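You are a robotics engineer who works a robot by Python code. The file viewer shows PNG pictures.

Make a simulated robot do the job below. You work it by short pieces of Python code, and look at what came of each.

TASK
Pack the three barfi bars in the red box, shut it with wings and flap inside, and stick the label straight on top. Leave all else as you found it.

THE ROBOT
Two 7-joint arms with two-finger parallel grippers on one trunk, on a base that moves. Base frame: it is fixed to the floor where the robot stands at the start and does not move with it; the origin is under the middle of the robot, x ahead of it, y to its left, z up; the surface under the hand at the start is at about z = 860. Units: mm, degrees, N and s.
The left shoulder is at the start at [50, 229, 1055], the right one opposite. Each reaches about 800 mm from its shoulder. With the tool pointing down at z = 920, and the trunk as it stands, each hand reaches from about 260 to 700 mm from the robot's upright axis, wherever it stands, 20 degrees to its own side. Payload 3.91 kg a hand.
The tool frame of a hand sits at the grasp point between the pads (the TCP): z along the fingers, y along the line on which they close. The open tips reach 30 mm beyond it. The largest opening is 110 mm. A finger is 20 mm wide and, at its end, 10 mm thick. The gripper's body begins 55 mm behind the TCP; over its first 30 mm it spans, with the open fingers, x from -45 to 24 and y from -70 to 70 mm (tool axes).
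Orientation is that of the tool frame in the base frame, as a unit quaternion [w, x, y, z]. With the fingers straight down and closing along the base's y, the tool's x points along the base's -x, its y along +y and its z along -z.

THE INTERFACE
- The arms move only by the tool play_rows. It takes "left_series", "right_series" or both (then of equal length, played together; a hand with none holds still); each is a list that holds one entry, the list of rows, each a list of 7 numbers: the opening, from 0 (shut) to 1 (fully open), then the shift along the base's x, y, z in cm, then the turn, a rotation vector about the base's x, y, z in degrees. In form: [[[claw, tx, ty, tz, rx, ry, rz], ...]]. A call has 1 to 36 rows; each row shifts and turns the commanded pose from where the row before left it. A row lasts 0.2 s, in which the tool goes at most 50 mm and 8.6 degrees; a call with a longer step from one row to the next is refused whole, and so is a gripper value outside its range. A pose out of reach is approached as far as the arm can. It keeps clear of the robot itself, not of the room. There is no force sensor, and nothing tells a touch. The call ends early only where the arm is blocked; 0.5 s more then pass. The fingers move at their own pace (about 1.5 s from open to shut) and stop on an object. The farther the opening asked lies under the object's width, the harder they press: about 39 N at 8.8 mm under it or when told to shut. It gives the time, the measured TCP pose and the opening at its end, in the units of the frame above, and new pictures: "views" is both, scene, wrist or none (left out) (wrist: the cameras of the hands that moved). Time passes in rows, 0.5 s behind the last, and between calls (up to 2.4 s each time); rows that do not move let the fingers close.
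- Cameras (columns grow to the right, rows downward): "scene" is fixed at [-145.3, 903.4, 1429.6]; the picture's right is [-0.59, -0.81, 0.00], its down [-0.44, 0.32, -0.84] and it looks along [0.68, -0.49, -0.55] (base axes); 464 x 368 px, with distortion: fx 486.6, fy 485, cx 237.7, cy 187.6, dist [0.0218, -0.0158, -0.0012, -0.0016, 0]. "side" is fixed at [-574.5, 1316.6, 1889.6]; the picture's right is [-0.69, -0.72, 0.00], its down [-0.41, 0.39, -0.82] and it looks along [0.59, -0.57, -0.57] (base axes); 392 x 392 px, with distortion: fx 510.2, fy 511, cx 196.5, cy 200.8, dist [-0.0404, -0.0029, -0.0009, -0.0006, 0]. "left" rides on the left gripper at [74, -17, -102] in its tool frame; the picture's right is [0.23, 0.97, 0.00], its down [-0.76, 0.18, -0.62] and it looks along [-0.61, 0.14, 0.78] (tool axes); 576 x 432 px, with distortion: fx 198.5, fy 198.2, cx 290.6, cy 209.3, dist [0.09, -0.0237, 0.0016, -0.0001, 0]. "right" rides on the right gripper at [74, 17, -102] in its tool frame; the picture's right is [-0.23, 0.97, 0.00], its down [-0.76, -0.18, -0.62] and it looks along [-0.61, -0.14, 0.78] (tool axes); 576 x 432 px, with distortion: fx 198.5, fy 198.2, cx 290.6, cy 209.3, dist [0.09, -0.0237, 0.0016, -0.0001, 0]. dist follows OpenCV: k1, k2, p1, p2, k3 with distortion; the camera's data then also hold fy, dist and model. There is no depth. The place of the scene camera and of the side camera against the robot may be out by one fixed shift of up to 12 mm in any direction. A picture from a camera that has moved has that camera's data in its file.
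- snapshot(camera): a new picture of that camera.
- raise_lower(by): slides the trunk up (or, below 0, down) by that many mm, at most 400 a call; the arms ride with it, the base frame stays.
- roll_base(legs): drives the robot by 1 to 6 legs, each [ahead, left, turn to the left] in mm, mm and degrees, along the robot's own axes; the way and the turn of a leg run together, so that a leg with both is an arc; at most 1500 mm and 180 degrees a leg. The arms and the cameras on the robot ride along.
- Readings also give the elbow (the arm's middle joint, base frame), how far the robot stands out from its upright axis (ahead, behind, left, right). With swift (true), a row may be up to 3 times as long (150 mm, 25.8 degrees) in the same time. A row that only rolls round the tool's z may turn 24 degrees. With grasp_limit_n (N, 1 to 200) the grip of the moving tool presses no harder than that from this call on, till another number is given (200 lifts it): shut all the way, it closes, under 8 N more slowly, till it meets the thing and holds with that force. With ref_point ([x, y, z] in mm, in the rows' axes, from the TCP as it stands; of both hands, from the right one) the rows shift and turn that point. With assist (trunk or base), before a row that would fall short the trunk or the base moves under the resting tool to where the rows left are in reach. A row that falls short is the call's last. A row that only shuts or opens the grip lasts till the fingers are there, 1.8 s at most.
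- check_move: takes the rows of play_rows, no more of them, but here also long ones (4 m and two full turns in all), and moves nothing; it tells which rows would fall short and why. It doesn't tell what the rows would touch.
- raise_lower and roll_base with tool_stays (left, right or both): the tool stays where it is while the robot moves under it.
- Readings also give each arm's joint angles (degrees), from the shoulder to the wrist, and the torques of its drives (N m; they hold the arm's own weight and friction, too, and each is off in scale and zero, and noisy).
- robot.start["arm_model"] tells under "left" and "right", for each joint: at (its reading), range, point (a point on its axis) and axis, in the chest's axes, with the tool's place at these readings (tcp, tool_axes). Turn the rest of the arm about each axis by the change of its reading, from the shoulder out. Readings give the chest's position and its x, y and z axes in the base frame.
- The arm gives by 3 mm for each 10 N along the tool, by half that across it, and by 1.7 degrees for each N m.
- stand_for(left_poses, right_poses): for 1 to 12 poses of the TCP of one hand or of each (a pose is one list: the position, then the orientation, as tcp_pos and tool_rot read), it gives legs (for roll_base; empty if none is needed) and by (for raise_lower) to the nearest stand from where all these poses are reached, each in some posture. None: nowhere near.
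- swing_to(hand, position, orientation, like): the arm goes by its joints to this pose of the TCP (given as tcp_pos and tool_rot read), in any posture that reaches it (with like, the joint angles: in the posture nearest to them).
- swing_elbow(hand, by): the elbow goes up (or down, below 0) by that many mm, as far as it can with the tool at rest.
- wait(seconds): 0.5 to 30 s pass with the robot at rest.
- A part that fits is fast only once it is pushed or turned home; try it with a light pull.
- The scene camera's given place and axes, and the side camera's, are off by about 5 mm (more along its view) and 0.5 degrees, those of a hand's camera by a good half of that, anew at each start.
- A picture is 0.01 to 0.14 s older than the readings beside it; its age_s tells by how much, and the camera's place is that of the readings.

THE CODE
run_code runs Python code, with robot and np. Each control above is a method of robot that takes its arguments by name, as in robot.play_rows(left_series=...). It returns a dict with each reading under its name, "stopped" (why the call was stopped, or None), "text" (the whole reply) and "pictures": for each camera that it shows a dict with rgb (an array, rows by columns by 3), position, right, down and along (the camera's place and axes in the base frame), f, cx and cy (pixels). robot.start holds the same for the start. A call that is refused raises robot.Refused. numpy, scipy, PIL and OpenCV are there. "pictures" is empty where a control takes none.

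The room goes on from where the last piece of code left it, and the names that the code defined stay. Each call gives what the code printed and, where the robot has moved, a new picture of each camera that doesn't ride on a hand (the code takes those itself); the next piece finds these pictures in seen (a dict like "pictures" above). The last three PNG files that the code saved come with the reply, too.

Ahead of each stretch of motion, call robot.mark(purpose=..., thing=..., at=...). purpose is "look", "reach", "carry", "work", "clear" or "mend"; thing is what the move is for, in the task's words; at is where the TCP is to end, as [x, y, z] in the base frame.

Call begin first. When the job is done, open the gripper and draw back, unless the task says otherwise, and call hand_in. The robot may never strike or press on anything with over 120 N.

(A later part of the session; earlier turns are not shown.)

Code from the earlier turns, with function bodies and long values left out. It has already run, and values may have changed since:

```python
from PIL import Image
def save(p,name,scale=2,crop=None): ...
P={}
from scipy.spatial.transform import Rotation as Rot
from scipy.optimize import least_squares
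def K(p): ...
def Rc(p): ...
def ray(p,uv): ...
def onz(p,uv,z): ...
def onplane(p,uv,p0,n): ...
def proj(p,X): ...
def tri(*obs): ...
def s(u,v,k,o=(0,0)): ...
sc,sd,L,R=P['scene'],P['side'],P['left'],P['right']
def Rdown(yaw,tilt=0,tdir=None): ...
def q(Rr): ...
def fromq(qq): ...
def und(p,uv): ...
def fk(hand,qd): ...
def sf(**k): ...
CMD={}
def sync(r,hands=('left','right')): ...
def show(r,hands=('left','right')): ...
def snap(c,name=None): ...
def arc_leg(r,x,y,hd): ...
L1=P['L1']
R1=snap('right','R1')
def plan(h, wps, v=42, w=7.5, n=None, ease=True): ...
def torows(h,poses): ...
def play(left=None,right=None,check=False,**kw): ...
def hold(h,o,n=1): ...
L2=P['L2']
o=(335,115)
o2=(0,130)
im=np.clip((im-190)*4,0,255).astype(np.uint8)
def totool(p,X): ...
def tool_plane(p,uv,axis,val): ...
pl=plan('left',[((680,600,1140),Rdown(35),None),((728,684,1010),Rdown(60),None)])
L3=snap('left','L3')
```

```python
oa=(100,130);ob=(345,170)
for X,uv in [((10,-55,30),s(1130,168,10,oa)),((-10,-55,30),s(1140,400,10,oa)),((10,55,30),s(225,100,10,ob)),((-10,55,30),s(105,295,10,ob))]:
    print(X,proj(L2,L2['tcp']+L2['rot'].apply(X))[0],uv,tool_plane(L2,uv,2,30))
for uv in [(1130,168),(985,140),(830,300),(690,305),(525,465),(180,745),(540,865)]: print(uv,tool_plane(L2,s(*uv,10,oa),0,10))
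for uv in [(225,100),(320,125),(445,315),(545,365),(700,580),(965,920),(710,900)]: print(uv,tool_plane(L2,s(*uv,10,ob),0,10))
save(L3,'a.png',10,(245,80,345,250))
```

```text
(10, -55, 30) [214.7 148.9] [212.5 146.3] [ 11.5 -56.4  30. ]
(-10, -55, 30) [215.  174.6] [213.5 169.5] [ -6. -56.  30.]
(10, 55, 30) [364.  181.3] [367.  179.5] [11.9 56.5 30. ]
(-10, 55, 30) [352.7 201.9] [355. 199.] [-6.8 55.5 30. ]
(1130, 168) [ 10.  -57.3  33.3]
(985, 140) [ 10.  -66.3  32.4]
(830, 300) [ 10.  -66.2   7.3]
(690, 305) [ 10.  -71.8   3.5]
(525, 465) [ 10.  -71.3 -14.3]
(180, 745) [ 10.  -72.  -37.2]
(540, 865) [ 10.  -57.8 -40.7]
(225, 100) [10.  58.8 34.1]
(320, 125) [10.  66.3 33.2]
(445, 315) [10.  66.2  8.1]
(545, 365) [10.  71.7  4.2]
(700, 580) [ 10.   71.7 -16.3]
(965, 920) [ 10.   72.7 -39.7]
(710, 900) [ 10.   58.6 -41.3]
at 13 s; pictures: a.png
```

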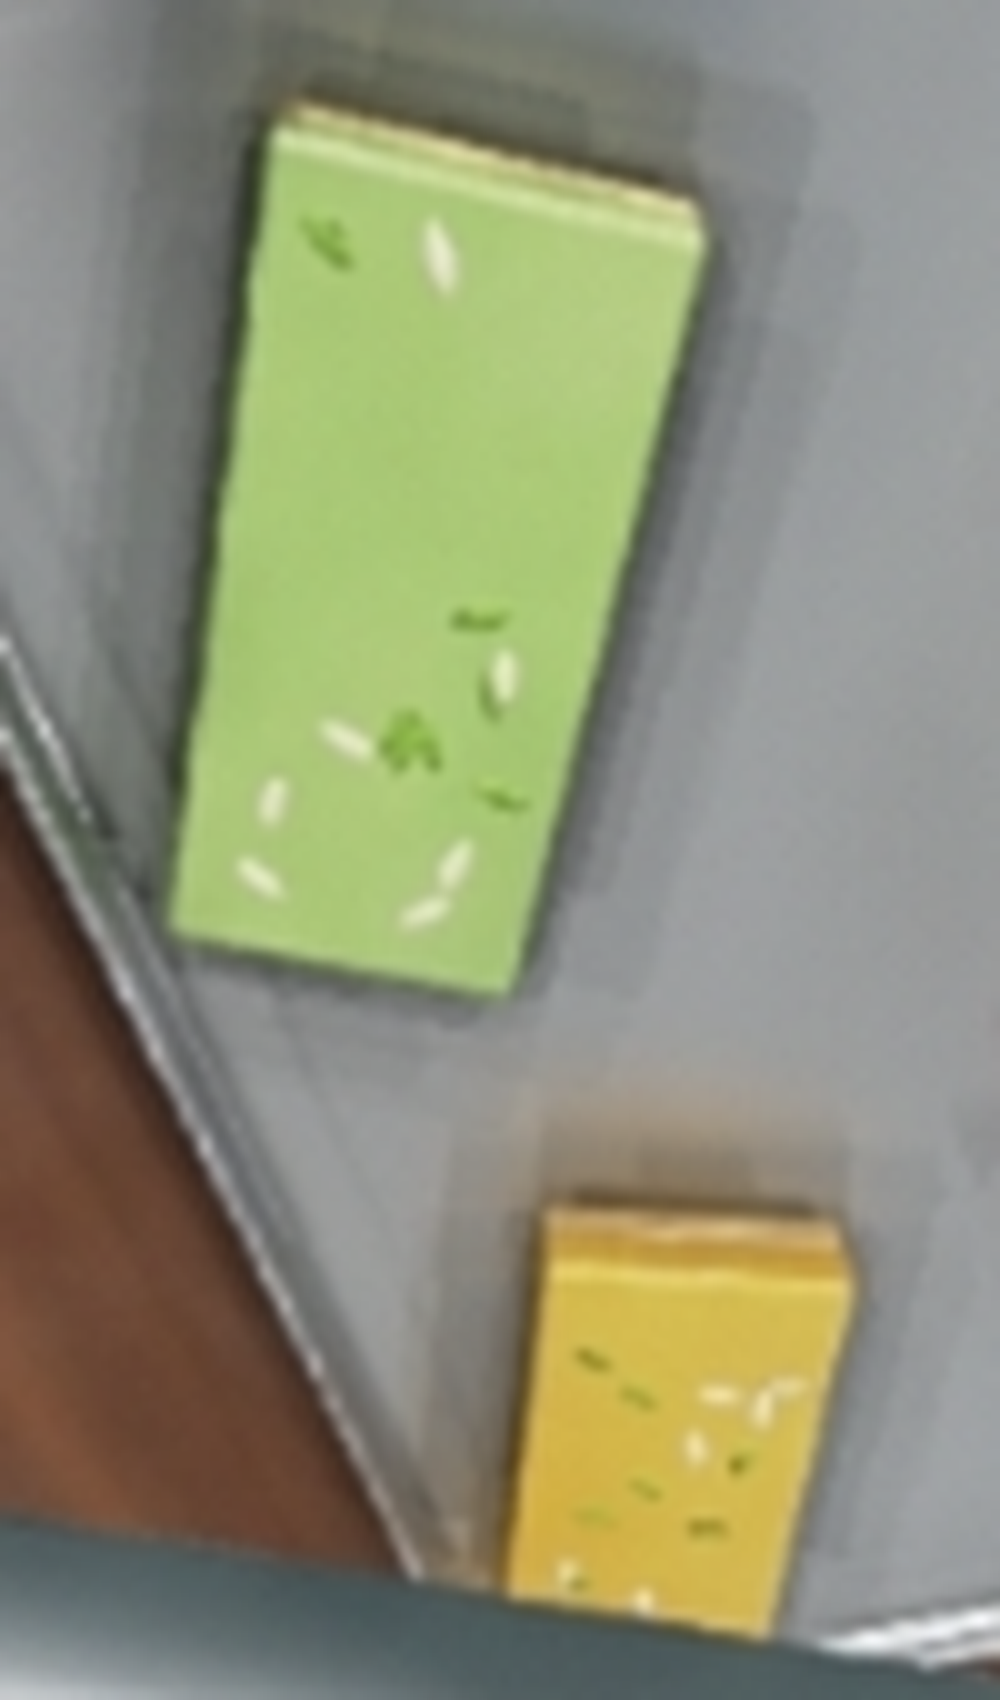

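```python
o=(335,115);o3=(245,80)
print('g1',tri((L3,s(707,243,10,o3)),(L2,s(335,405,8,o))))
print('g2',tri((L3,s(270,133,10,o3)),(L2,s(213,522,8,o))))
print('g3',tri((L3,s(510,998,10,o3)),(L2,s(532,575,8,o))))
print('y1',tri((L3,s(855,1280,10,o3)),(L2,s(800,490,8,o))))
print('y2',tri((L3,s(548,1268,10,o3)),(L2,s(668,605,8,o))))
print('y1b',tri((L3,s(835,1222,10,o3)),(L2,s(775,468,8,o))))
print('y2b',tri((L3,s(545,1210,10,o3)),(L2,s(645,582,8,o))))
print('cardbase',tri((L3,s(945,426,2)),(L2,s(1095,150,2))))
print([onz(L3,s(*uv,10,o3),880) for uv in [(707,243),(270,133),(510,998),(168,930)]])
save(L1,'a.png',9,(245,125,365,250))
save(R1,'b.png',7,(385,55,576,245))
save(L,'c.png',8,(95,140,285,240))
```

```text
g1 (array([693.6, 664.9, 877.5]), [[0.5, 0.5], [-0.3, 0.1]])
g2 (array([733. , 642.3, 882.3]), [[1.1, 0.7], [-0.5, 0.2]])
g3 (array([737.1, 742.9, 882.5]), [[0.4, 0.6], [-0.5, -0.0]])
y1 (array([701.6, 806.9, 877.7]), [[0.2, 0.6], [-0.4, -0.1]])
y2 (array([745.4, 793.7, 875.1]), [[0.3, 0.7], [-0.5, -0.1]])
y1b (array([702.3, 807.8, 862.5]), [[0.4, 0.9], [-0.8, -0.2]])
y2b (array([744.8, 792. , 862.9]), [[0.4, 0.8], [-0.6, -0.1]])
cardbase (array([497. , 889. , 864.3]), [[0.2, 0.6], [-0.6, -0.2]])
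[array([694.1, 663.8, 880. ]), array([734.1, 641.7, 880. ]), array([737.7, 743.2, 880. ]), array([777.6, 720.9, 880. ])]
at 13 s; pictures: a.png, b.png, c.png
```

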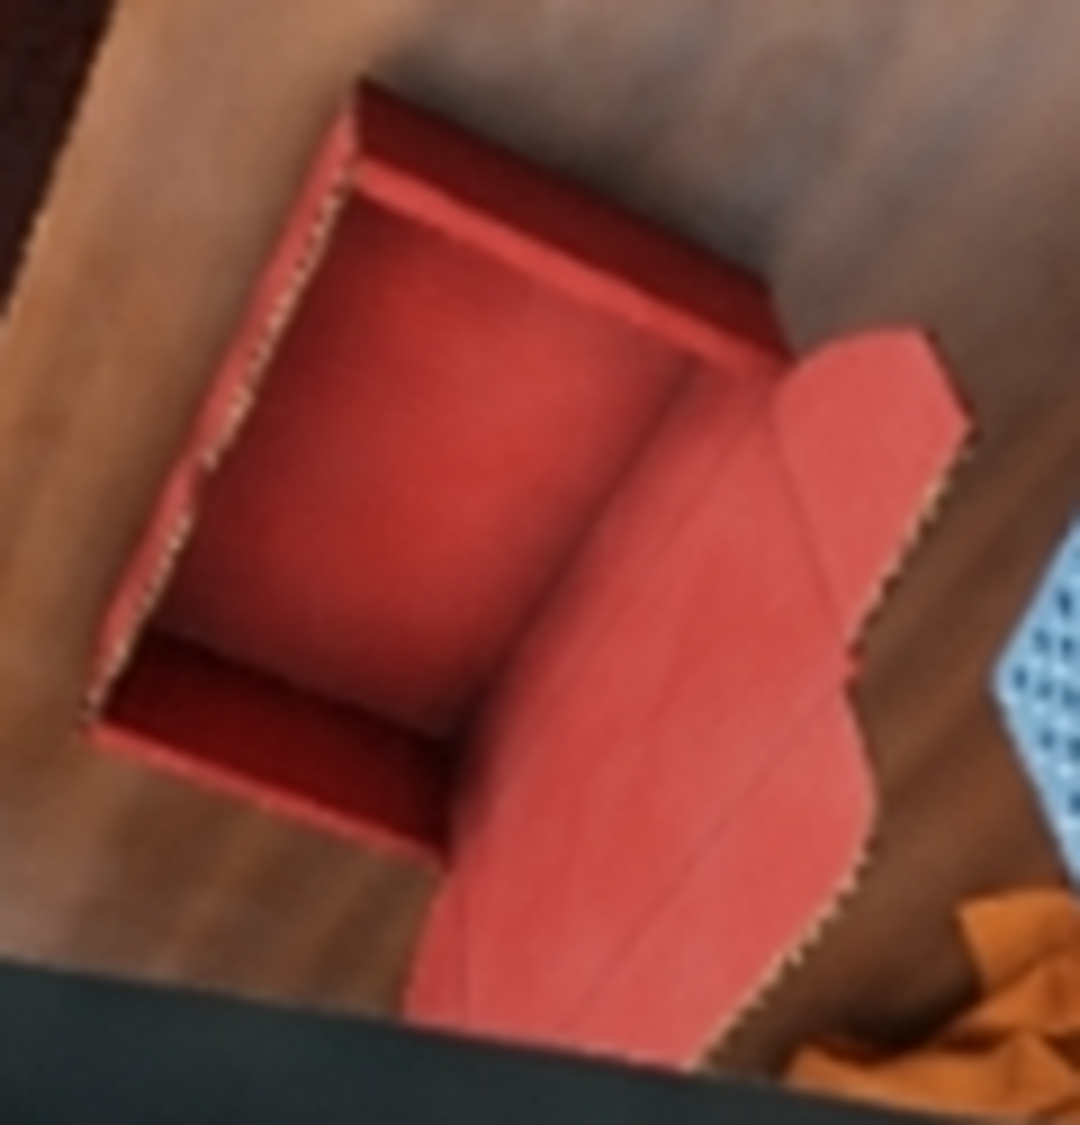

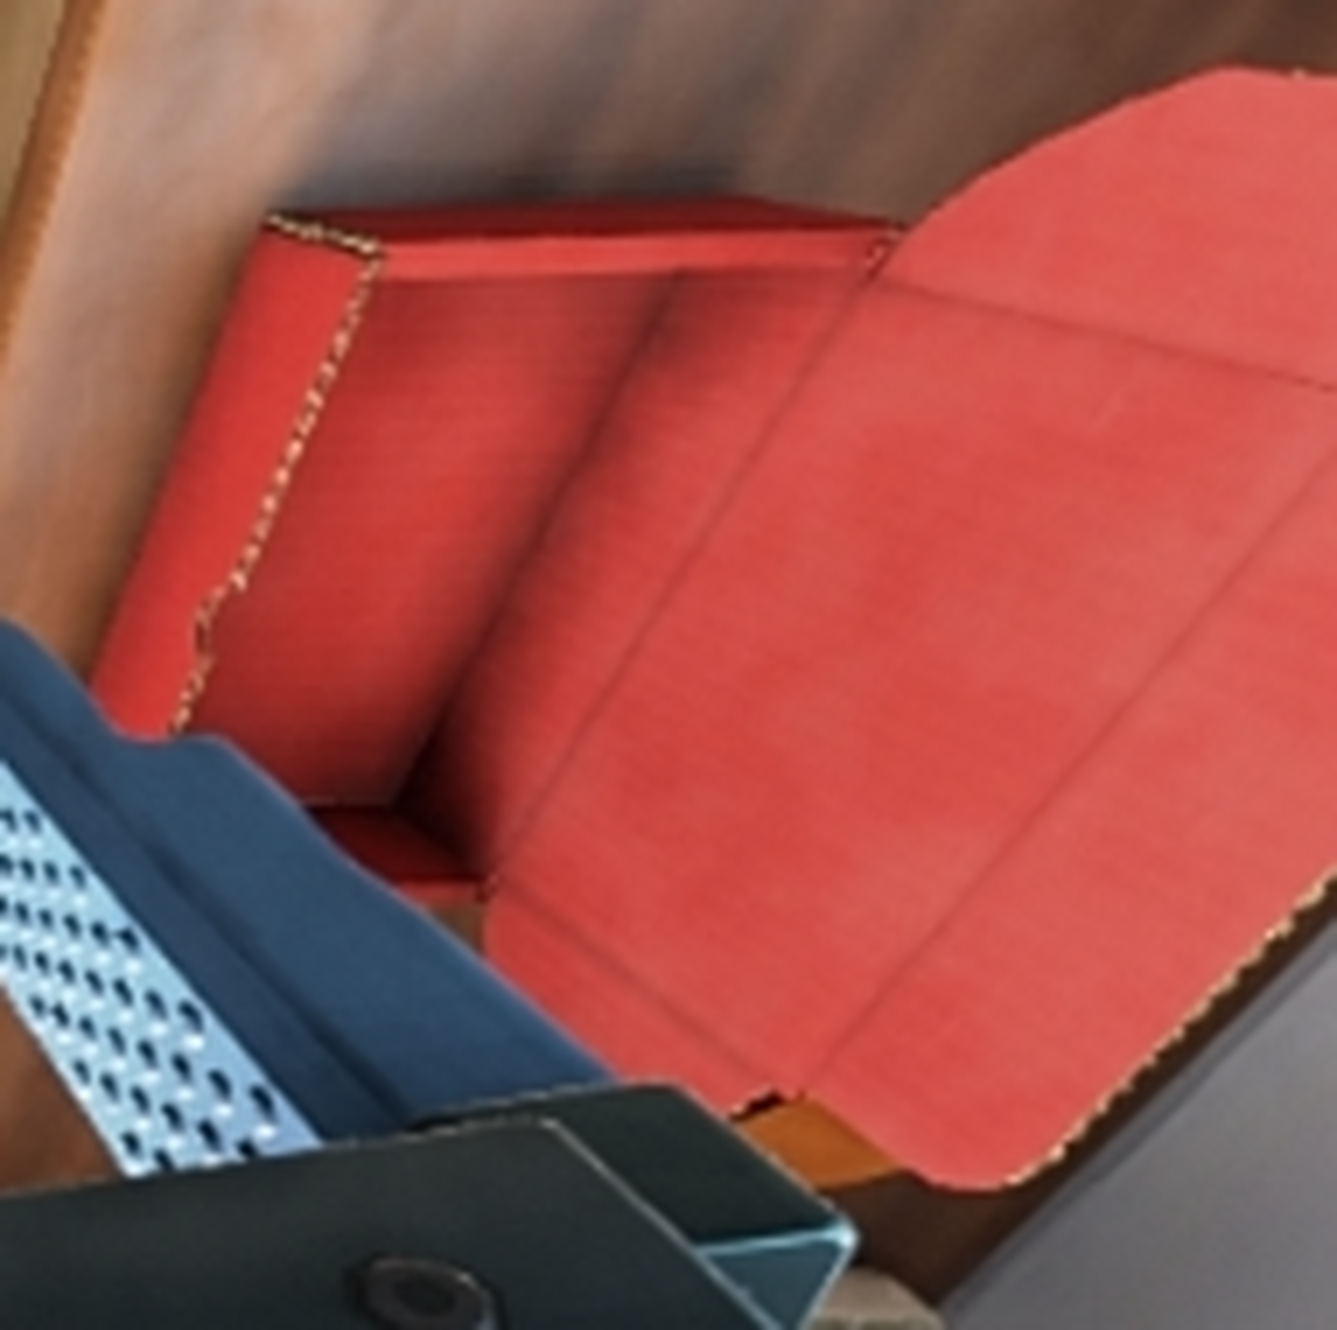

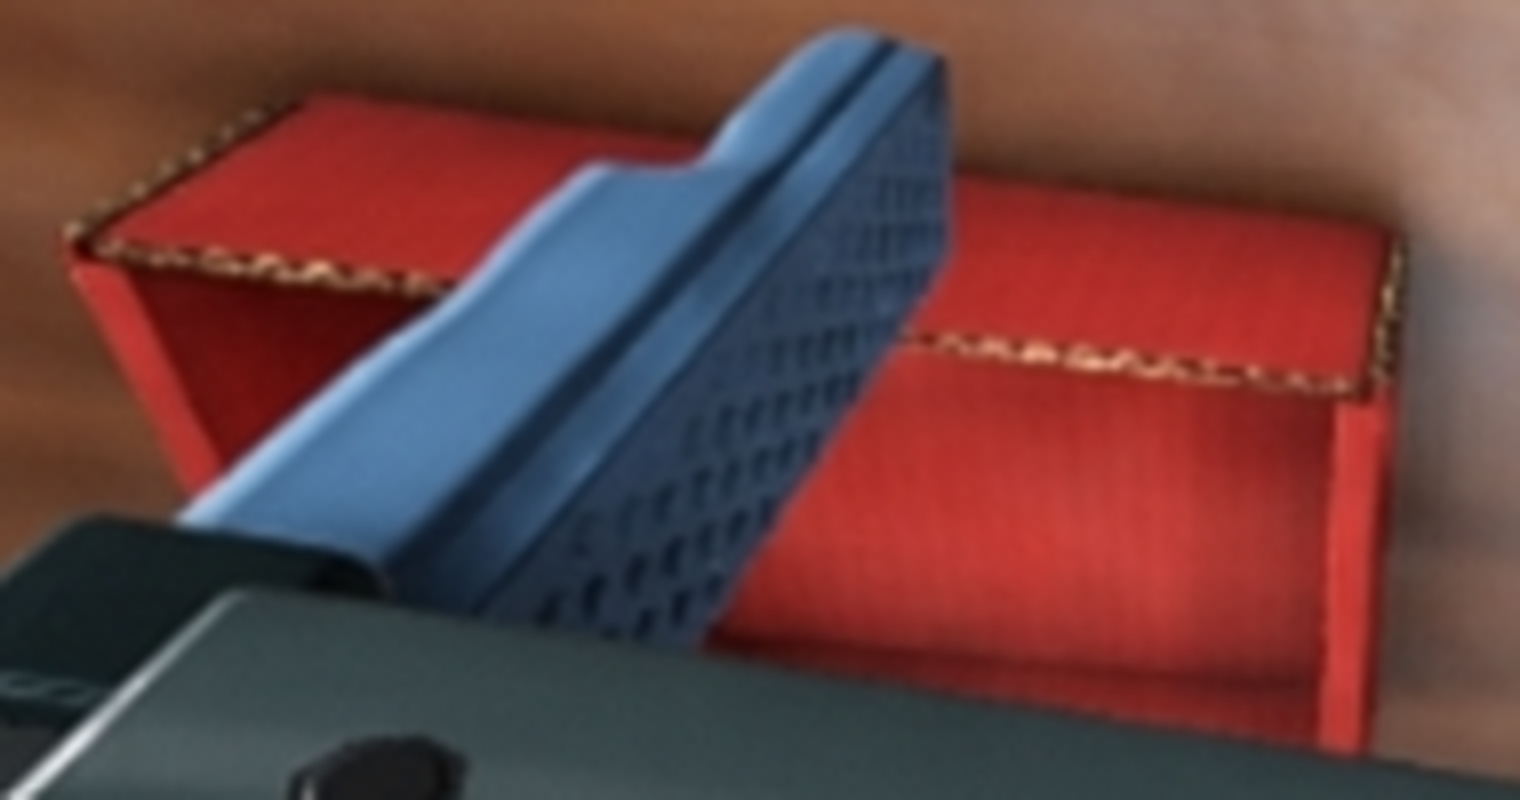

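```python
P['L']=L;P['R']=R;P['sc']=sc;P['sd']=sd
a=lambda u,v:('sc',s(u,v,7,(265,30)));b=lambda u,v:('sd',s(u,v,7,(150,70)));b8=lambda u,v:('sd',s(u,v,8,(0,130)))
l=lambda u,v:('L',s(u,v,8,(95,140)));l1=lambda u,v:('L1',s(u,v,9,(245,125)));r1=lambda u,v:('R1',s(u,v,7,(385,55)))
x2=lambda n,u,v:(n,s(u,v,2));l2=lambda u,v:('L2',s(u,v,8,(335,115)));l3=lambda u,v:('L3',s(u,v,10,(245,80)))
OBS={
'FLt':[a(540,972),b(492,864),l(1392,383),x2('R',1068,242),l1(352,155),r1(383,243)],
'FLb':[a(512,1158),b(488,968),l(1405,232),x2('R',990,217),l1(362,77),r1(268,213)],
'FRt':[a(955,742),l(66,240),x2('R',680,358),l1(85,722)],
'FRb':[a(930,905),l(290,93),x2('R',666,318)],
'BLb':[a(165,980),b(274,871),l1(770,282),r1(738,197),('L2',s(1112,318,6))],
'wA':[a(95,678),l1(922,328),r1(1225,66)],
'wB':[a(100,520),l1(972,425),b(222,608)],
'fR':[a(638,240),r1(805,1097),b(533,400)],
'fL':[a(243,385),l1(850,675),b(298,520)],
'hL':[a(203,790),r1(868,280),('R',s(185,345,8,(470,170)))],
'hR':[a(597,615),r1(495,878)],
'inBR':[a(572,778),r1(397,805),l1(447,737),('L2',s(288,228,6))],
'cTR':[('sc',s(645,242,3)),b8(1164,174),x2('L1',926,190),x2('L2',656,158)],
'cBR':[('sc',s(1102,920,12,(185,160))),b8(1481,846),('L',s(255,580,5,(330,60))),x2('L1',643,77)],
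'cbL':[b8(344,1238),x2('L2',1095,150),x2('L3',945,426),('sc',s(6,929,3))],
'cbR':[x2('L1',797,164),x2('L2',612,180)],
'g1':[l3(707,243),l2(335,405),x2('L1',1059,38)],'g2':[l3(270,133),l2(213,522),x2('L1',1063,90)],'g3':[l3(510,998),l2(532,575)],
'y1':[l3(855,1280),l2(800,490),b8(265,840)],'y2':[l3(548,1268),l2(668,605),b8(250,782)],'y3':[b8(27,897),l2(1010,623)],'y4':[b8(15,828),l2(875,727)],
'y1b':[l3(835,1222),l2(775,468)],'y2b':[l3(545,1210),l2(645,582)],
'p1':[b8(412,918),l2(925,203)],'p2':[b8(350,870),l2(838,365)],'p3':[b8(210,1035),l2(1308,212)],
}
m1=lambda u,v:('L1',s(u,v,8,(375,90)));m2=lambda u,v:('L2',s(u,v,10,(225,125)))
OBS.update({'labFL':[m1(380,245),m2(597,138)],'labBL':[m1(615,405),m2(572,575)],'labBR':[m1(420,590),m2(280,557)],'labFR':[m1(192,452),m2(256,110)],
 'hBL':[m1(828,392),m2(685,765)],'hFL':[m1(552,205),m2(722,322)],'hFR':[m1(205,575),m2(120,278)]})
FING=[('L2',(10,-55,30),s(1130,168,10,oa)),('L2',(10,55,30),s(225,100,10,ob)),('L2',(-10,-55,30),s(1140,400,10,oa)),('L2',(-10,55,30),s(105,295,10,ob))]
CAMS=['left','right','scene','side']
def corr(p,d):
    Rm=Rot.from_rotvec(d[3:],degrees=True).as_matrix().T@Rc(p)
    o=dict(p);o['position']=p['position']+Rc(p).T@d[:3];o['right'],o['down'],o['along']=Rm;return o
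def BA(OBS):
    names=list(OBS);pics=sorted({n for k in names for n,_ in OBS[k] if P[n]['cam'] in('left','right')})
    X0=np.array([tri(*[(P[n],uv) for n,uv in OBS[k]])[0] for k in names])
    def cams(x):
        C={c:x[6*i:6*i+6] for i,c in enumerate(CAMS)};D={n:x[24+6*i:30+6*i] for i,n in enumerate(pics)}
        return C,D
    def f(x):
        C,D=cams(x);X=x[24+6*len(pics):].reshape(-1,3);res=[];pc={}
        for k,Xk in zip(names,X):
            for n,uv in OBS[k]:
                if n not in pc: pc[n]=corr(P[n],C[P[n]['cam']]+D.get(n,0))
                res+=list((proj(pc[n],Xk)[0]-uv)/0.5)
        for n,Xt,uv in FING: res+=list((proj(corr(P[n],C[P[n]['cam']]),P[n]['tcp']+P[n]['rot'].apply(Xt))[0]-uv)/2.)
        for c in CAMS: res+=list(C[c]/(np.array([2.5]*3+[.3]*3) if c in('left','right') else np.array([9]*3+[.5]*3)))
        for n in pics: res+=list(D[n]/np.array([.7]*3+[.1]*3))
        return np.array(res)
    so=least_squares(f,np.r_[np.zeros(24+6*len(pics)),X0.ravel()],loss='soft_l1')
    C,D=cams(so.x);X=dict(zip(names,so.x[24+6*len(pics):].reshape(-1,3)))
    return C,D,X,so
CAL,DD,XX,so=BA(OBS)
with np.printoptions(precision=2):
    for c in CAL: print(c,CAL[c])
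def cal(p): return corr(p,CAL[p['cam']])
for k in XX: print(k,XX[k],[np.round(proj(cal(P[n]),XX[k])[0]-uv,1).tolist() for n,uv in OBS[k]])
```

```text
left [-1.37  2.04  2.89  0.17  0.14 -0.04]
right [ 1.81  2.82  2.61 -0.03 -0.08  0.01]
scene [-7.24  2.45  5.02  0.22 -0.07  0.17]
side [ 3.52  0.84  0.79  0.09  0.09 -0.38]
FLt [415.2 249.2 925.2] [[-0.3, 0.6], [0.0, 0.3], [-1.5, 0.4], [0.3, 0.3], [-0.1, -0.7], [-0.4, 0.6]]
FLb [414.6 250.3 865.4] [[0.3, -0.9], [-0.1, -0.0], [0.7, 0.4], [-0.7, -0.3], [-0.6, -0.7], [0.7, -0.0]]
FRt [439.1  33.9 924.4] [[0.0, 0.2], [0.1, 0.3], [0.1, 0.0], [-0.5, 0.9]]
FRb [436.5  34.1 865.3] [[-0.2, 0.3], [-0.1, -0.4], [0.3, 0.7]]
BLb [555.5 264.5 862.2] [[-0.5, -0.1], [-0.1, -0.2], [-0.7, -0.9], [-0.1, 0.0], [-0.1, 0.3]]
wA [548.  305.  983.5] [[0.2, 0.1], [-0.2, -0.2], [0.0, 0.1]]
wB [ 548.6  305.  1033.7] [[0.3, -0.1], [-0.1, -0.2], [-0.1, 0.5]]
fR [ 572.1   62.6 1060.1] [[-0.3, -0.1], [-0.3, -0.2], [0.1, -0.7]]
fL [ 554.6  248.4 1059.5] [[-0.2, -0.2], [-0.5, -0.2], [0.0, 0.3]]
hL [552.2 252.2 927.8] [[1.0, 0.2], [0.3, -0.1], [-0.1, 0.1]]
hR [569.4  60.1 928.5] [[0.0, 0.0], [-0.0, 0.0]]
inBR [571.4  58.1 865.3] [[0.4, -0.4], [-0.2, -0.0], [0.2, 0.4], [0.6, 0.1]]
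cTR [ 532.9  468.3 1124.3] [[-0.1, -0.1], [0.1, -0.4], [-0.8, -0.6], [-0.2, 0.6]]
cBR [384.7 440.9 864. ] [[-0.2, 0.1], [-0.0, 0.0], [1.0, 0.1], [-0.6, 0.9]]
cbL [498.6 890.7 862.1] [[0.2, -0.1], [-0.6, 0.1], [-0.5, 0.2], [0.1, 0.0]]
cbR [574.  475.7 862.7] [[-0.2, -0.5], [-0.2, 0.2]]
g1 [695.8 668.  866.4] [[-0.8, -0.5], [-0.5, -1.4], [0.7, -2.4]]
g2 [736.2 644.4 876.9] [[-0.0, 0.1], [-0.3, 0.0], [-0.1, -0.2]]
g3 [739.3 744.7 879.8] [[-0.2, -0.1], [-0.1, 0.0]]
y1 [703.4 805.8 878.9] [[-0.1, 0.0], [-0.3, 0.4], [0.3, 0.3]]
y2 [746.1 791.3 877.8] [[0.1, -0.1], [-0.5, 0.3], [-0.3, -0.0]]
y3 [736.8 892.2 878.9] [[-0.0, -0.0], [-0.4, -0.0]]
y4 [778.3 876.3 880.6] [[0.0, 0.0], [-0.3, 0.0]]
y1b [704.1 808.5 860.9] [[-0.1, 0.2], [-0.6, -0.1]]
y2b [746.7 792.9 861.2] [[-0.1, 0.1], [-0.4, -0.0]]
p1 [622.1 787.5 878.1] [[0.1, 0.1], [-0.4, 0.2]]
p2 [664.7 791.1 880. ] [[-0.2, -0.1], [-0.4, -0.1]]
p3 [612.1 880.  879.6] [[-0.0, -0.0], [-0.5, 0.1]]
labFL [644.9 446.2 932.5] [[-0.3, -0.3], [0.0, 0.1]]
labBL [734.4 452.2 937.2] [[-0.2, -0.3], [-0.1, 0.0]]
labBR [739.3 390.8 937.4] [[-0.1, -0.5], [-0.2, 0.1]]
labFR [649.6 383.9 932.5] [[-0.2, -0.4], [-0.1, 0.1]]
hBL [781.5 483.8 935. ] [[-0.2, -0.4], [-0.1, -0.0]]
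hFL [679.9 475.9 924.3] [[-0.3, -0.2], [0.1, 0.0]]
hFR [683.9 359.9 935. ] [[-0.2, 0.0], [0.2, -0.0]]
at 13 s; pictures: none, as the robot has not moved
```

```python
def rectfit(pts):
    pts=np.array(pts)[:,:2];c=pts.mean(0)
    d=(pts[2]-pts[0])+(pts[3]-pts[1]);w=(pts[0]-pts[1])+(pts[2]-pts[3])
    return c,np.degrees(np.arctan2(d[1],d[0])),np.linalg.norm(d)/2,np.linalg.norm(w)/2
def dirv(a): return np.array([np.cos(np.radians(a)),np.sin(np.radians(a)),0])
c,az,ln,wd=rectfit([onz(cal(L3),s(*uv,10,o3),879) for uv in [(707,243),(270,133),(510,998),(168,930)]]);print(c,az,ln,wd)
TILT=10
g=np.r_[c,896.5]-6*dirv(az);Rg=Rdown(az,TILT);print(Rg.apply([0,0,1]))
pl=plan('left',[(g+[0,0,45]-4*dirv(az),Rg,64),(g,Rg,64)],v=25)
play(left=pl,check=True)
robot.mark(purpose='reach',thing='green barfi bar',at=g.tolist())
r=play(left=pl)
save(snap('left','L4'),'left.png')
```

```text
[737.4 694.6] 61.33340278393478 90.31187088406459 45.68935781129539
[ 0.1  0.2 -1. ]
6 rows: every row is in reach
NOTE ["left joints allow a turn about the tool's z of: [90.0, -260.0]"]
t 14.9 stopped None base [19.5, 557.5, -71.0] chest [22.5, 558.3, 1276.9]
left [733.7 688.7 898.5] err [-0.9 -0.7  2. ] [-0.1  0.1 -0. ] open 63.8 elbow [530.6, 723.3, 1311.2] 
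   q [43.6, 103.2, -104.0, 75.3, -68.9, 38.8, -83.0] tq [0.04, 10.57, 3.67, -1.88, -0.17, -0.02, 0.09]
at 15 s; pictures: scene, side, left.png
```

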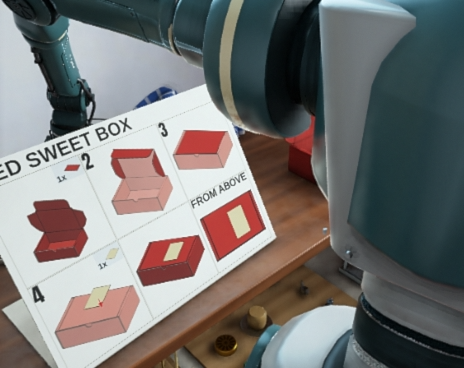

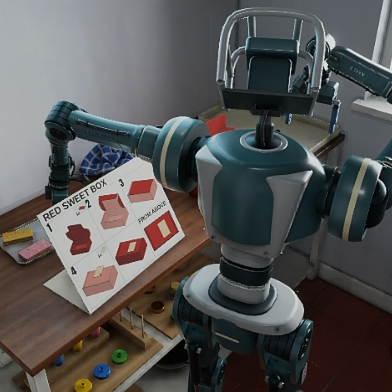

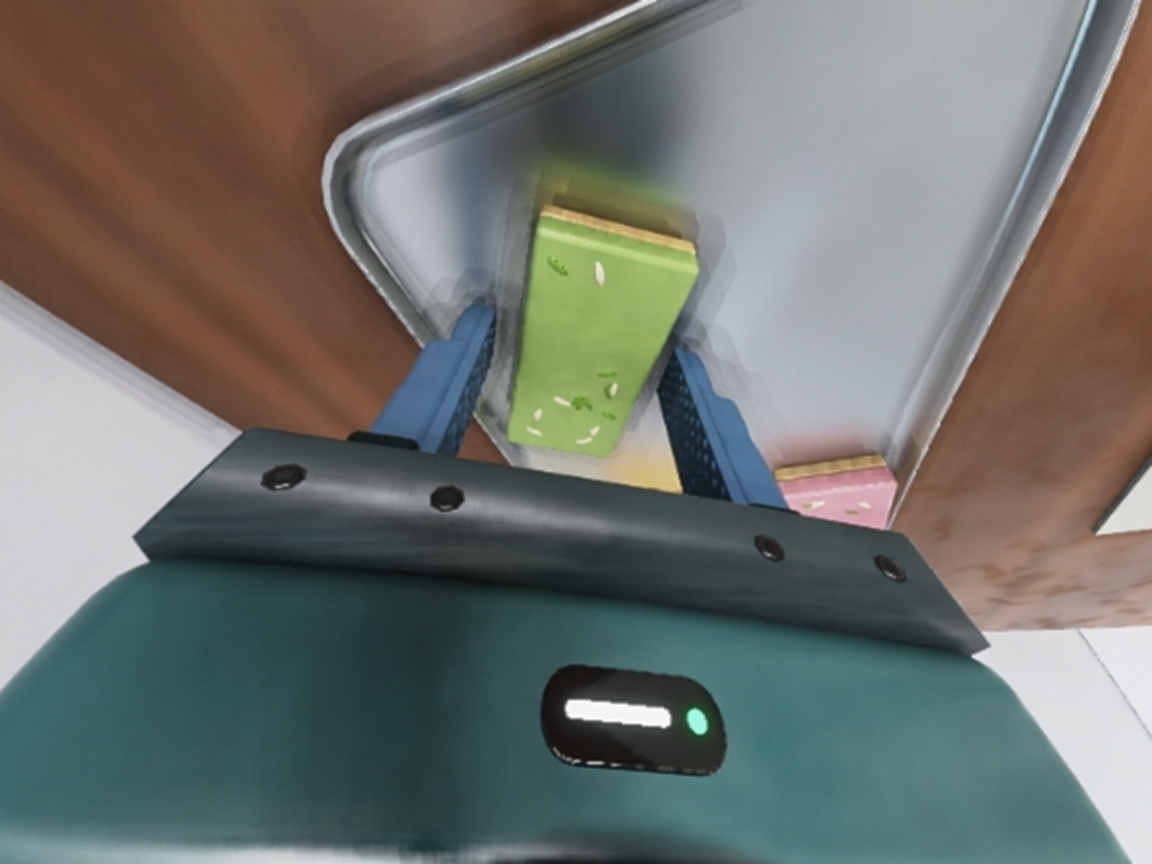

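```python
L4=P['L4']
for uv3,uv4 in [((707,243),(697,271)),((270,133),(538,229)),((510,998),(610,457)),((168,930),(508,440)),((440,258),(600,273)),((505,675),(613,388))]:
    print(tri((cal(L3),s(*uv3,10,o3)),(cal(L4),s(*uv4,2))))
BOX={'c':np.array([496.9,149.2,0.]),'yaw':6.0}
def B(u,v,z): return BOX['c']+u*dirv(BOX['yaw'])+v*dirv(BOX['yaw']+90)+np.array([0,0,z])
def toB(X): d=np.array(X)-BOX['c'];return np.array([d@dirv(BOX['yaw']),d@dirv(BOX['yaw']+90),d[2]])
robot.mark(purpose='reach',thing='green barfi bar',at=CMD['left'][0].tolist())
r=play(left=[(CMD['left'][0]+[0.6,0.4,-1],CMD['left'][1],0.55)]+[(CMD['left'][0]+[0.6,0.4,-1],CMD['left'][1],0.)],grasp_limit_n=12)
GR=dict(g=np.array(r['left_tcp_pos']))
Rb=Rdown(BOX['yaw'],TILT)
p0=CMD['left'][0]
pl=plan('left',[(p0+[-3,-5,70],None,None),((690,590,1140),Rdown(45,TILT),None),((560,390,1205),Rdown(22,TILT),None),(B(-20,-10,1150),Rb,None),(B(3,-54,985),Rb,None)])
play(left=pl,check=True)
```

```text
(array([696.4, 666.2, 878.4]), [[-0.7, 0.3], [1.4, -0.5]])
(array([735.7, 643.9, 879.9]), [[-0.0, -0.0], [0.0, -0.0]])
(array([739.4, 745.8, 878.2]), [[-0.1, 0.0], [0.1, -0.0]])
(array([778.9, 723. , 879.2]), [[0.0, 0.0], [-0.1, -0.0]])
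(array([722.8, 659. , 880.5]), [[-0.2, 0.0], [0.4, -0.0]])
(array([728.3, 702.7, 880.4]), [[-0.4, 0.0], [0.6, -0.0]])
NOTE ["left joints allow a turn about the tool's z of: [90.0, -260.0]"]
t 16.6 stopped None base [19.5, 557.5, -71.0] chest [22.5, 558.3, 1276.9]
left [733.  688.2 896.3] err [-2.2 -1.6  0.8] [-0.2  0.  -0. ] open 45.8 elbow [530.2, 721.6, 1307.3] 
   q [43.6, 103.0, -104.1, 75.2, -68.8, 38.6, -83.0] tq [0.32, 11.18, 3.34, -1.77, -0.1, 0.06, 0.03]
26 rows: every row is in reach
at 17 s; pictures: scene, side
```

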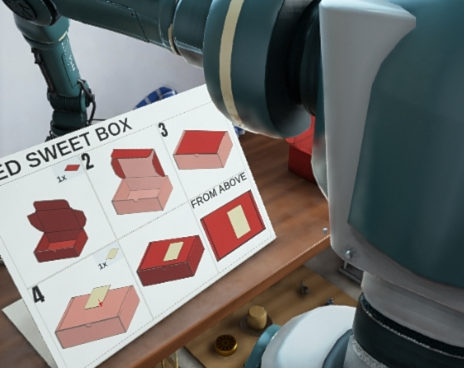

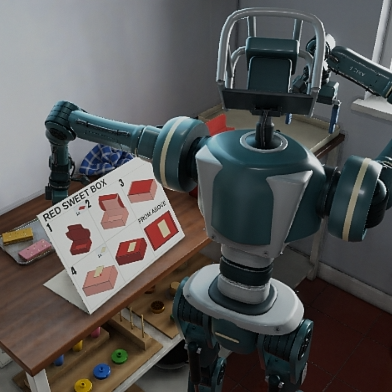

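```python
robot.mark(purpose='carry',thing='green barfi bar',at=B(8,-57,899).tolist())
r=play(left=pl)
L5=snap('left','L5');save(L5,'left.png',2.5)
save(snap('right','R2'),'right.png')
```

```text
NOTE ["left joints allow a turn about the tool's z of: [90.0, -250.0]"]
t 24.4 stopped None base [19.5, 557.5, -71.0] chest [22.8, 558.5, 1277.4]
left [503.7  94.5 982.7] err [-1.8 -1.3 -2.3] [ 0.2  0.1 -0.1] open 45.7 elbow [488.6, 388.9, 1222.4] 
   q [78.8, 33.4, -90.2, 59.0, -104.4, 82.1, -75.7] tq [16.39, 0.92, 5.68, 1.15, -0.27, 0.0, 0.11]
at 24 s; pictures: scene, side, left.png, right.png
```

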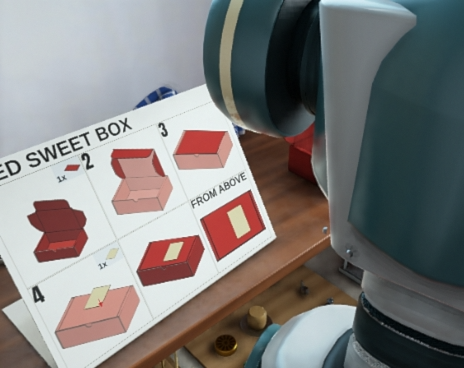

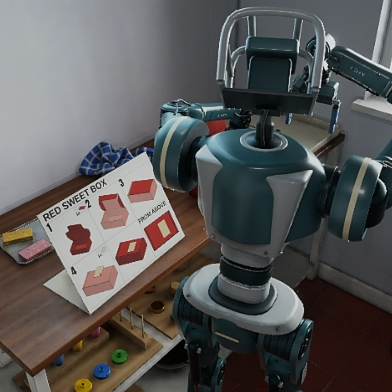

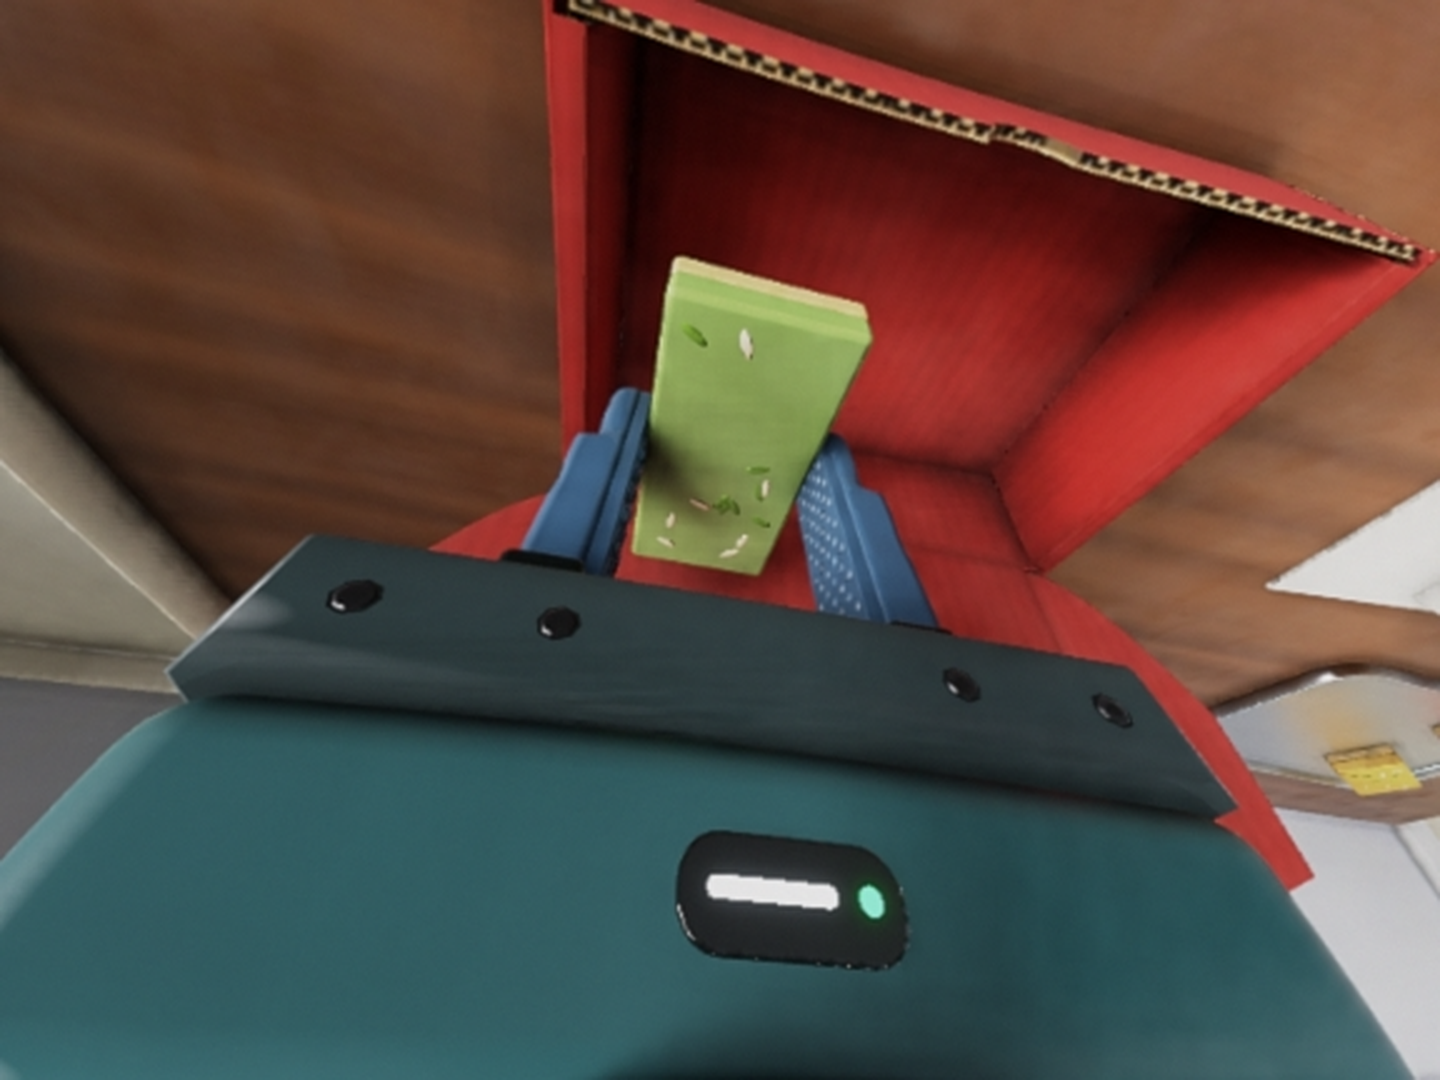

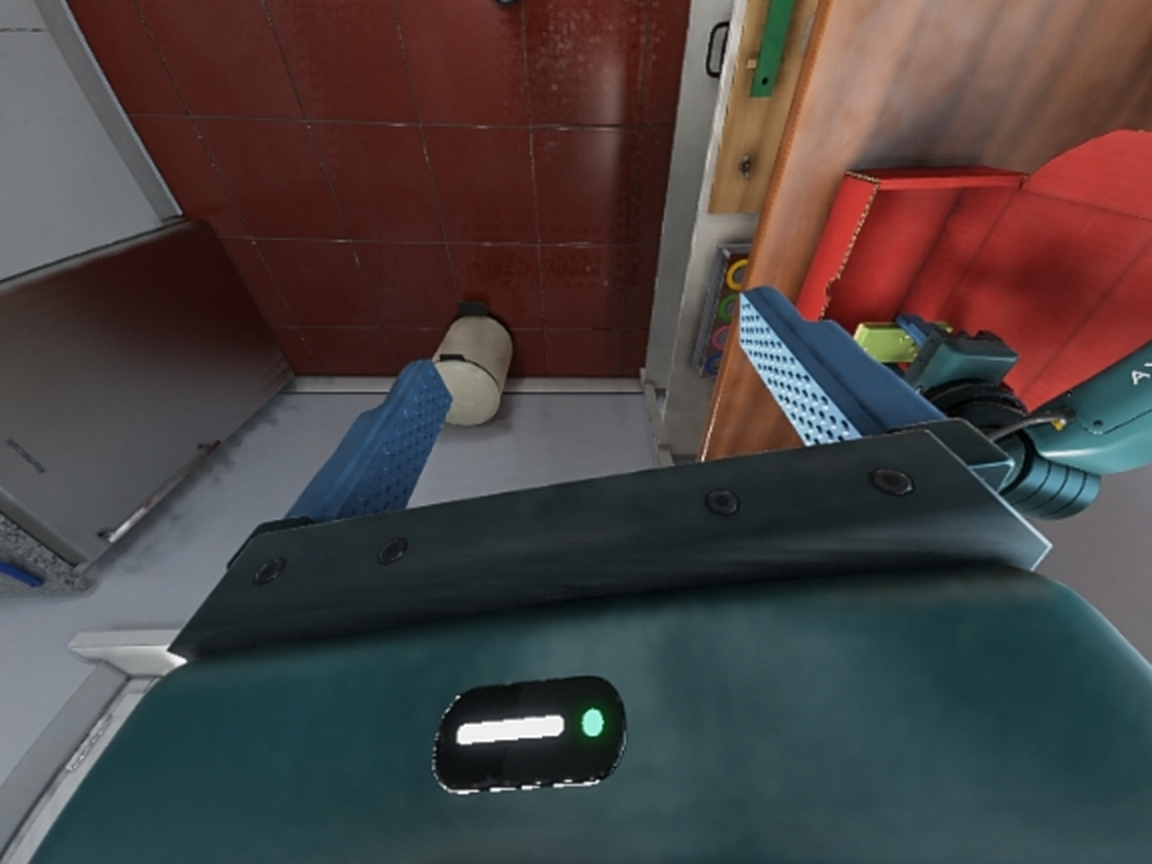

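```python
c5=cal(L5)
for n,uv in [('R inner front',(587,22)),('R inner',(586,420)),('R outer',(544,20)),('R outer',(562,440)),('L inner front',(1397,265)),('L inner back',(1030,565)),('L outer front',(1435,258)),('L outer back',(1045,575)),('front in',(800,88)),('front in',(1250,225)),('front out',(800,66))]:
    print(n,toB(onz(c5,s(*uv,2.5),925)))
for n,uv in [('floor BL',(993,472)),('floor R',(632,150)),('floor R',(620,350)),('floor L',(1150,285))]: print(n,toB(onz(c5,s(*uv,2.5),864)))
zt=879+L5['tcp'][2]-GR['g'][2]
print([toB(onz(c5,s(*uv,2.5),zt)) for uv in [(872,335),(667,285),(760,575),(630,552)]],toB(L5['tcp']))
print('wingA',toB(onplane(c5,s(1313,877,2.5),B(69,0,0),dirv(6))))
```

```text
R inner front [ -67.  -102.8  925. ]
R inner [  32.8 -102.6  925. ]
R outer [ -65.1 -111.2  925. ]
R outer [  44.3 -111.1  925. ]
L inner front [-66.9 100.2 925. ]
L inner back [ 64.2  97.1 925. ]
L outer front [-70.4 107.1 925. ]
L outer back [ 68.9 107.9 925. ]
front in [-67.8 -57.6 925. ]
front in [-66.5  57.4 925. ]
front out [-71.  -58.8 925. ]
floor BL [ 62.  99. 864.]
floor R [ -33.5 -100.9  864. ]
floor R [  39.1 -100.9  864. ]
floor L [-35.   96.2 864. ]
[array([-38.7, -33.1, 965.4]), array([-38.5, -78.2, 965.4]), array([ 53.1, -32.5, 965.4]), array([ 52.4, -78.7, 965.4])] [  1.  -55.1 982.7]
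wingA [  69.   151.6 1032.8]
at 24 s; pictures: none, as the robot has not moved
```

```python
BOX['c']=B(0,-1.7,0)
t=B(10,-56.8,900.8)
pl=plan('left',[(B(8,-55,935),Rb,None),(t,Rb,None)],v=22)
r=play(left=pl)
print(toB(r['left_tcp_pos']))
save(snap('left','L6'),'left.png',2)
```

```text
NOTE ["left joints allow a turn about the tool's z of: [90.0, -260.0]"]
t 25.7 stopped None base [19.5, 557.5, -71.0] chest [22.9, 558.5, 1277.4]
left [512.4  92.4 899.8] err [-0.6  0.3 -1. ] [ 0.1  0.1 -0.1] open 45.7 elbow [458.9, 372.8, 1184.4] 
   q [71.2, 27.3, -91.2, 45.3, -105.4, 72.6, -81.0] tq [16.46, 1.4, 4.5, 1.07, -0.23, 0.04, 0.08]
[  9.5 -56.4 899.8]
at 26 s; pictures: scene, side, left.png
```

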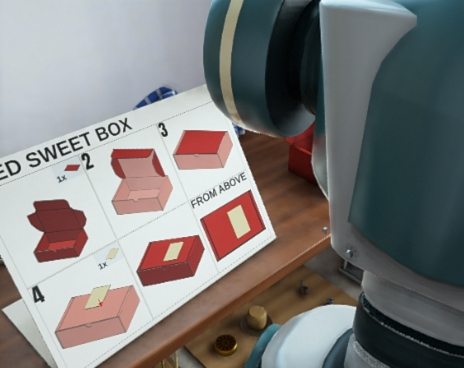

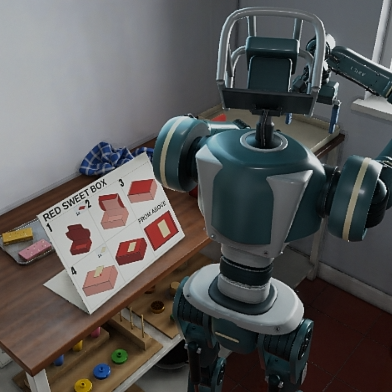

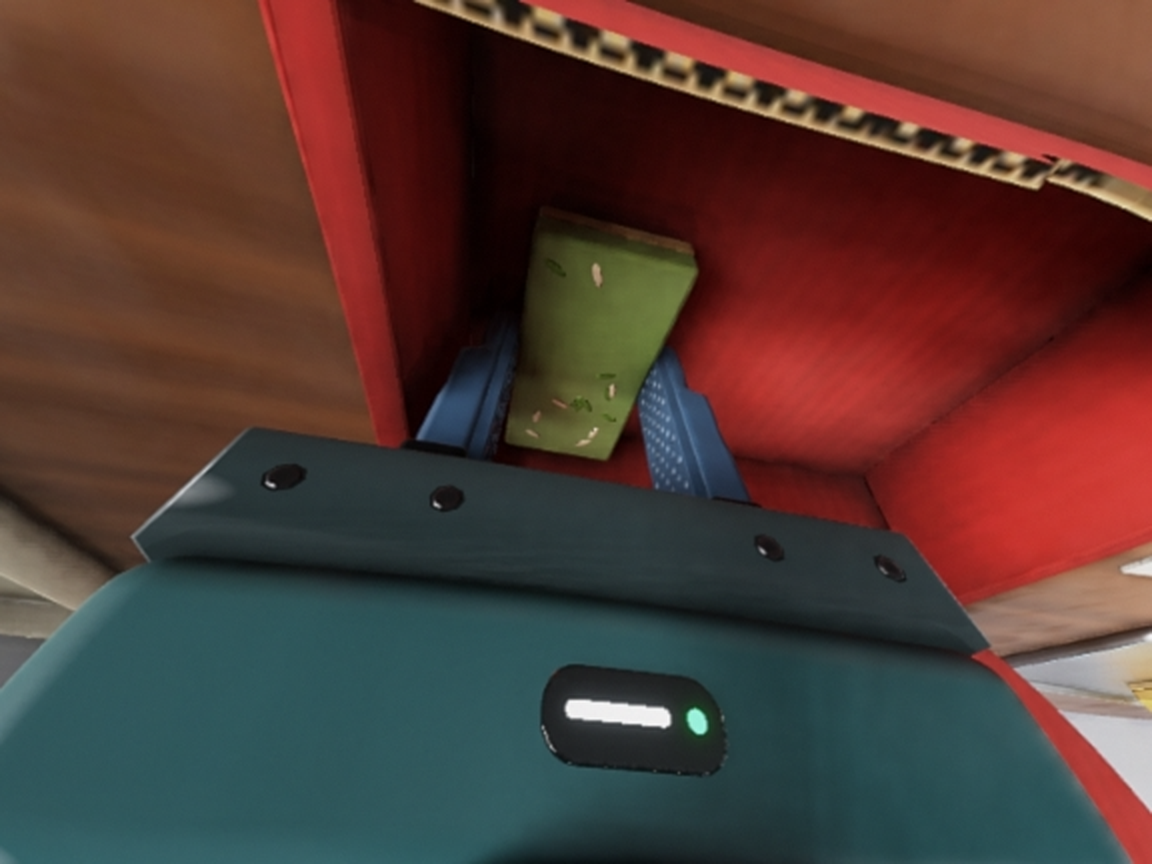

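```python
c6=cal(P['L6'])
print([toB(onz(c6,s(*uv,2),925)) for uv in [(345,30),(404,430),(800,125)]])
t=B(10,-58,899.8)
robot.mark(purpose='clear',thing='green barfi bar',at=B(0,-55,1000).tolist())
rel=[(t,Rb,0.),(t,Rb,50/110),(t,Rb,50/110)]
r=play(left=rel)
yc=np.array([741.2,841.5,896.]);yaz=69
pl=plan('left',[(B(8,-57,945),Rb,50),(B(0,-50,1020),Rb,56),(B(-20,-10,1150),Rb,64),((560,390,1205),Rdown(22,TILT),None),((680,630,1160),Rdown(50,TILT),None),(yc-12*dirv(yaz)+[0,0,85],Rdown(yaz,TILT),None)])
play(left=pl,check=True)
robot.mark(purpose='reach',thing='yellow barfi bar',at=yc.tolist())
r=play(left=pl)
L7=snap('left','L7');save(L7,'left.png',2)
save(L7,'a.png',6,(220,70,440,270))
save(snap('right','R3'),'right.png',5,(385,55,576,245))
```

```text
[array([ -62.7, -102. ,  925. ]), array([  10.3, -103.3,  925. ]), array([-67. , -46.9, 925. ])]
NOTE ["left joints allow a turn about the tool's z of: [90.0, -260.0]"]
t 26.6 stopped None base [19.5, 557.5, -71.0] chest [22.8, 558.6, 1277.4]
left [512.4  91.1 899.2] err [-0.7  0.2 -0.6] [ 0.1  0.1 -0.1] open 49.8 elbow [457.6, 370.7, 1183.5] 
   q [71.2, 26.9, -91.1, 44.6, -105.4, 72.5, -81.3] tq [16.15, 1.3, 4.54, 1.05, -0.12, 0.11, 0.06]
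27 rows: every row is in reach
NOTE ["left joints allow a turn about the tool's z of: [70.0, -270.0]"]
t 34.3 stopped None base [19.5, 557.5, -71.0] chest [22.1, 558.4, 1277.0]
left [734.8 832.3 980.4] err [-2.1  2.  -0.6] [-0.  -0.1  0.1] open 63.5 elbow [445.8, 829.6, 1289.8] 
   q [82.9, 125.5, -113.1, 68.4, -85.4, 63.5, -96.7] tq [-4.97, 1.0, 5.29, -0.93, -0.15, -0.06, 0.05]
at 34 s; pictures: scene, side, left.png, a.png, right.png
```

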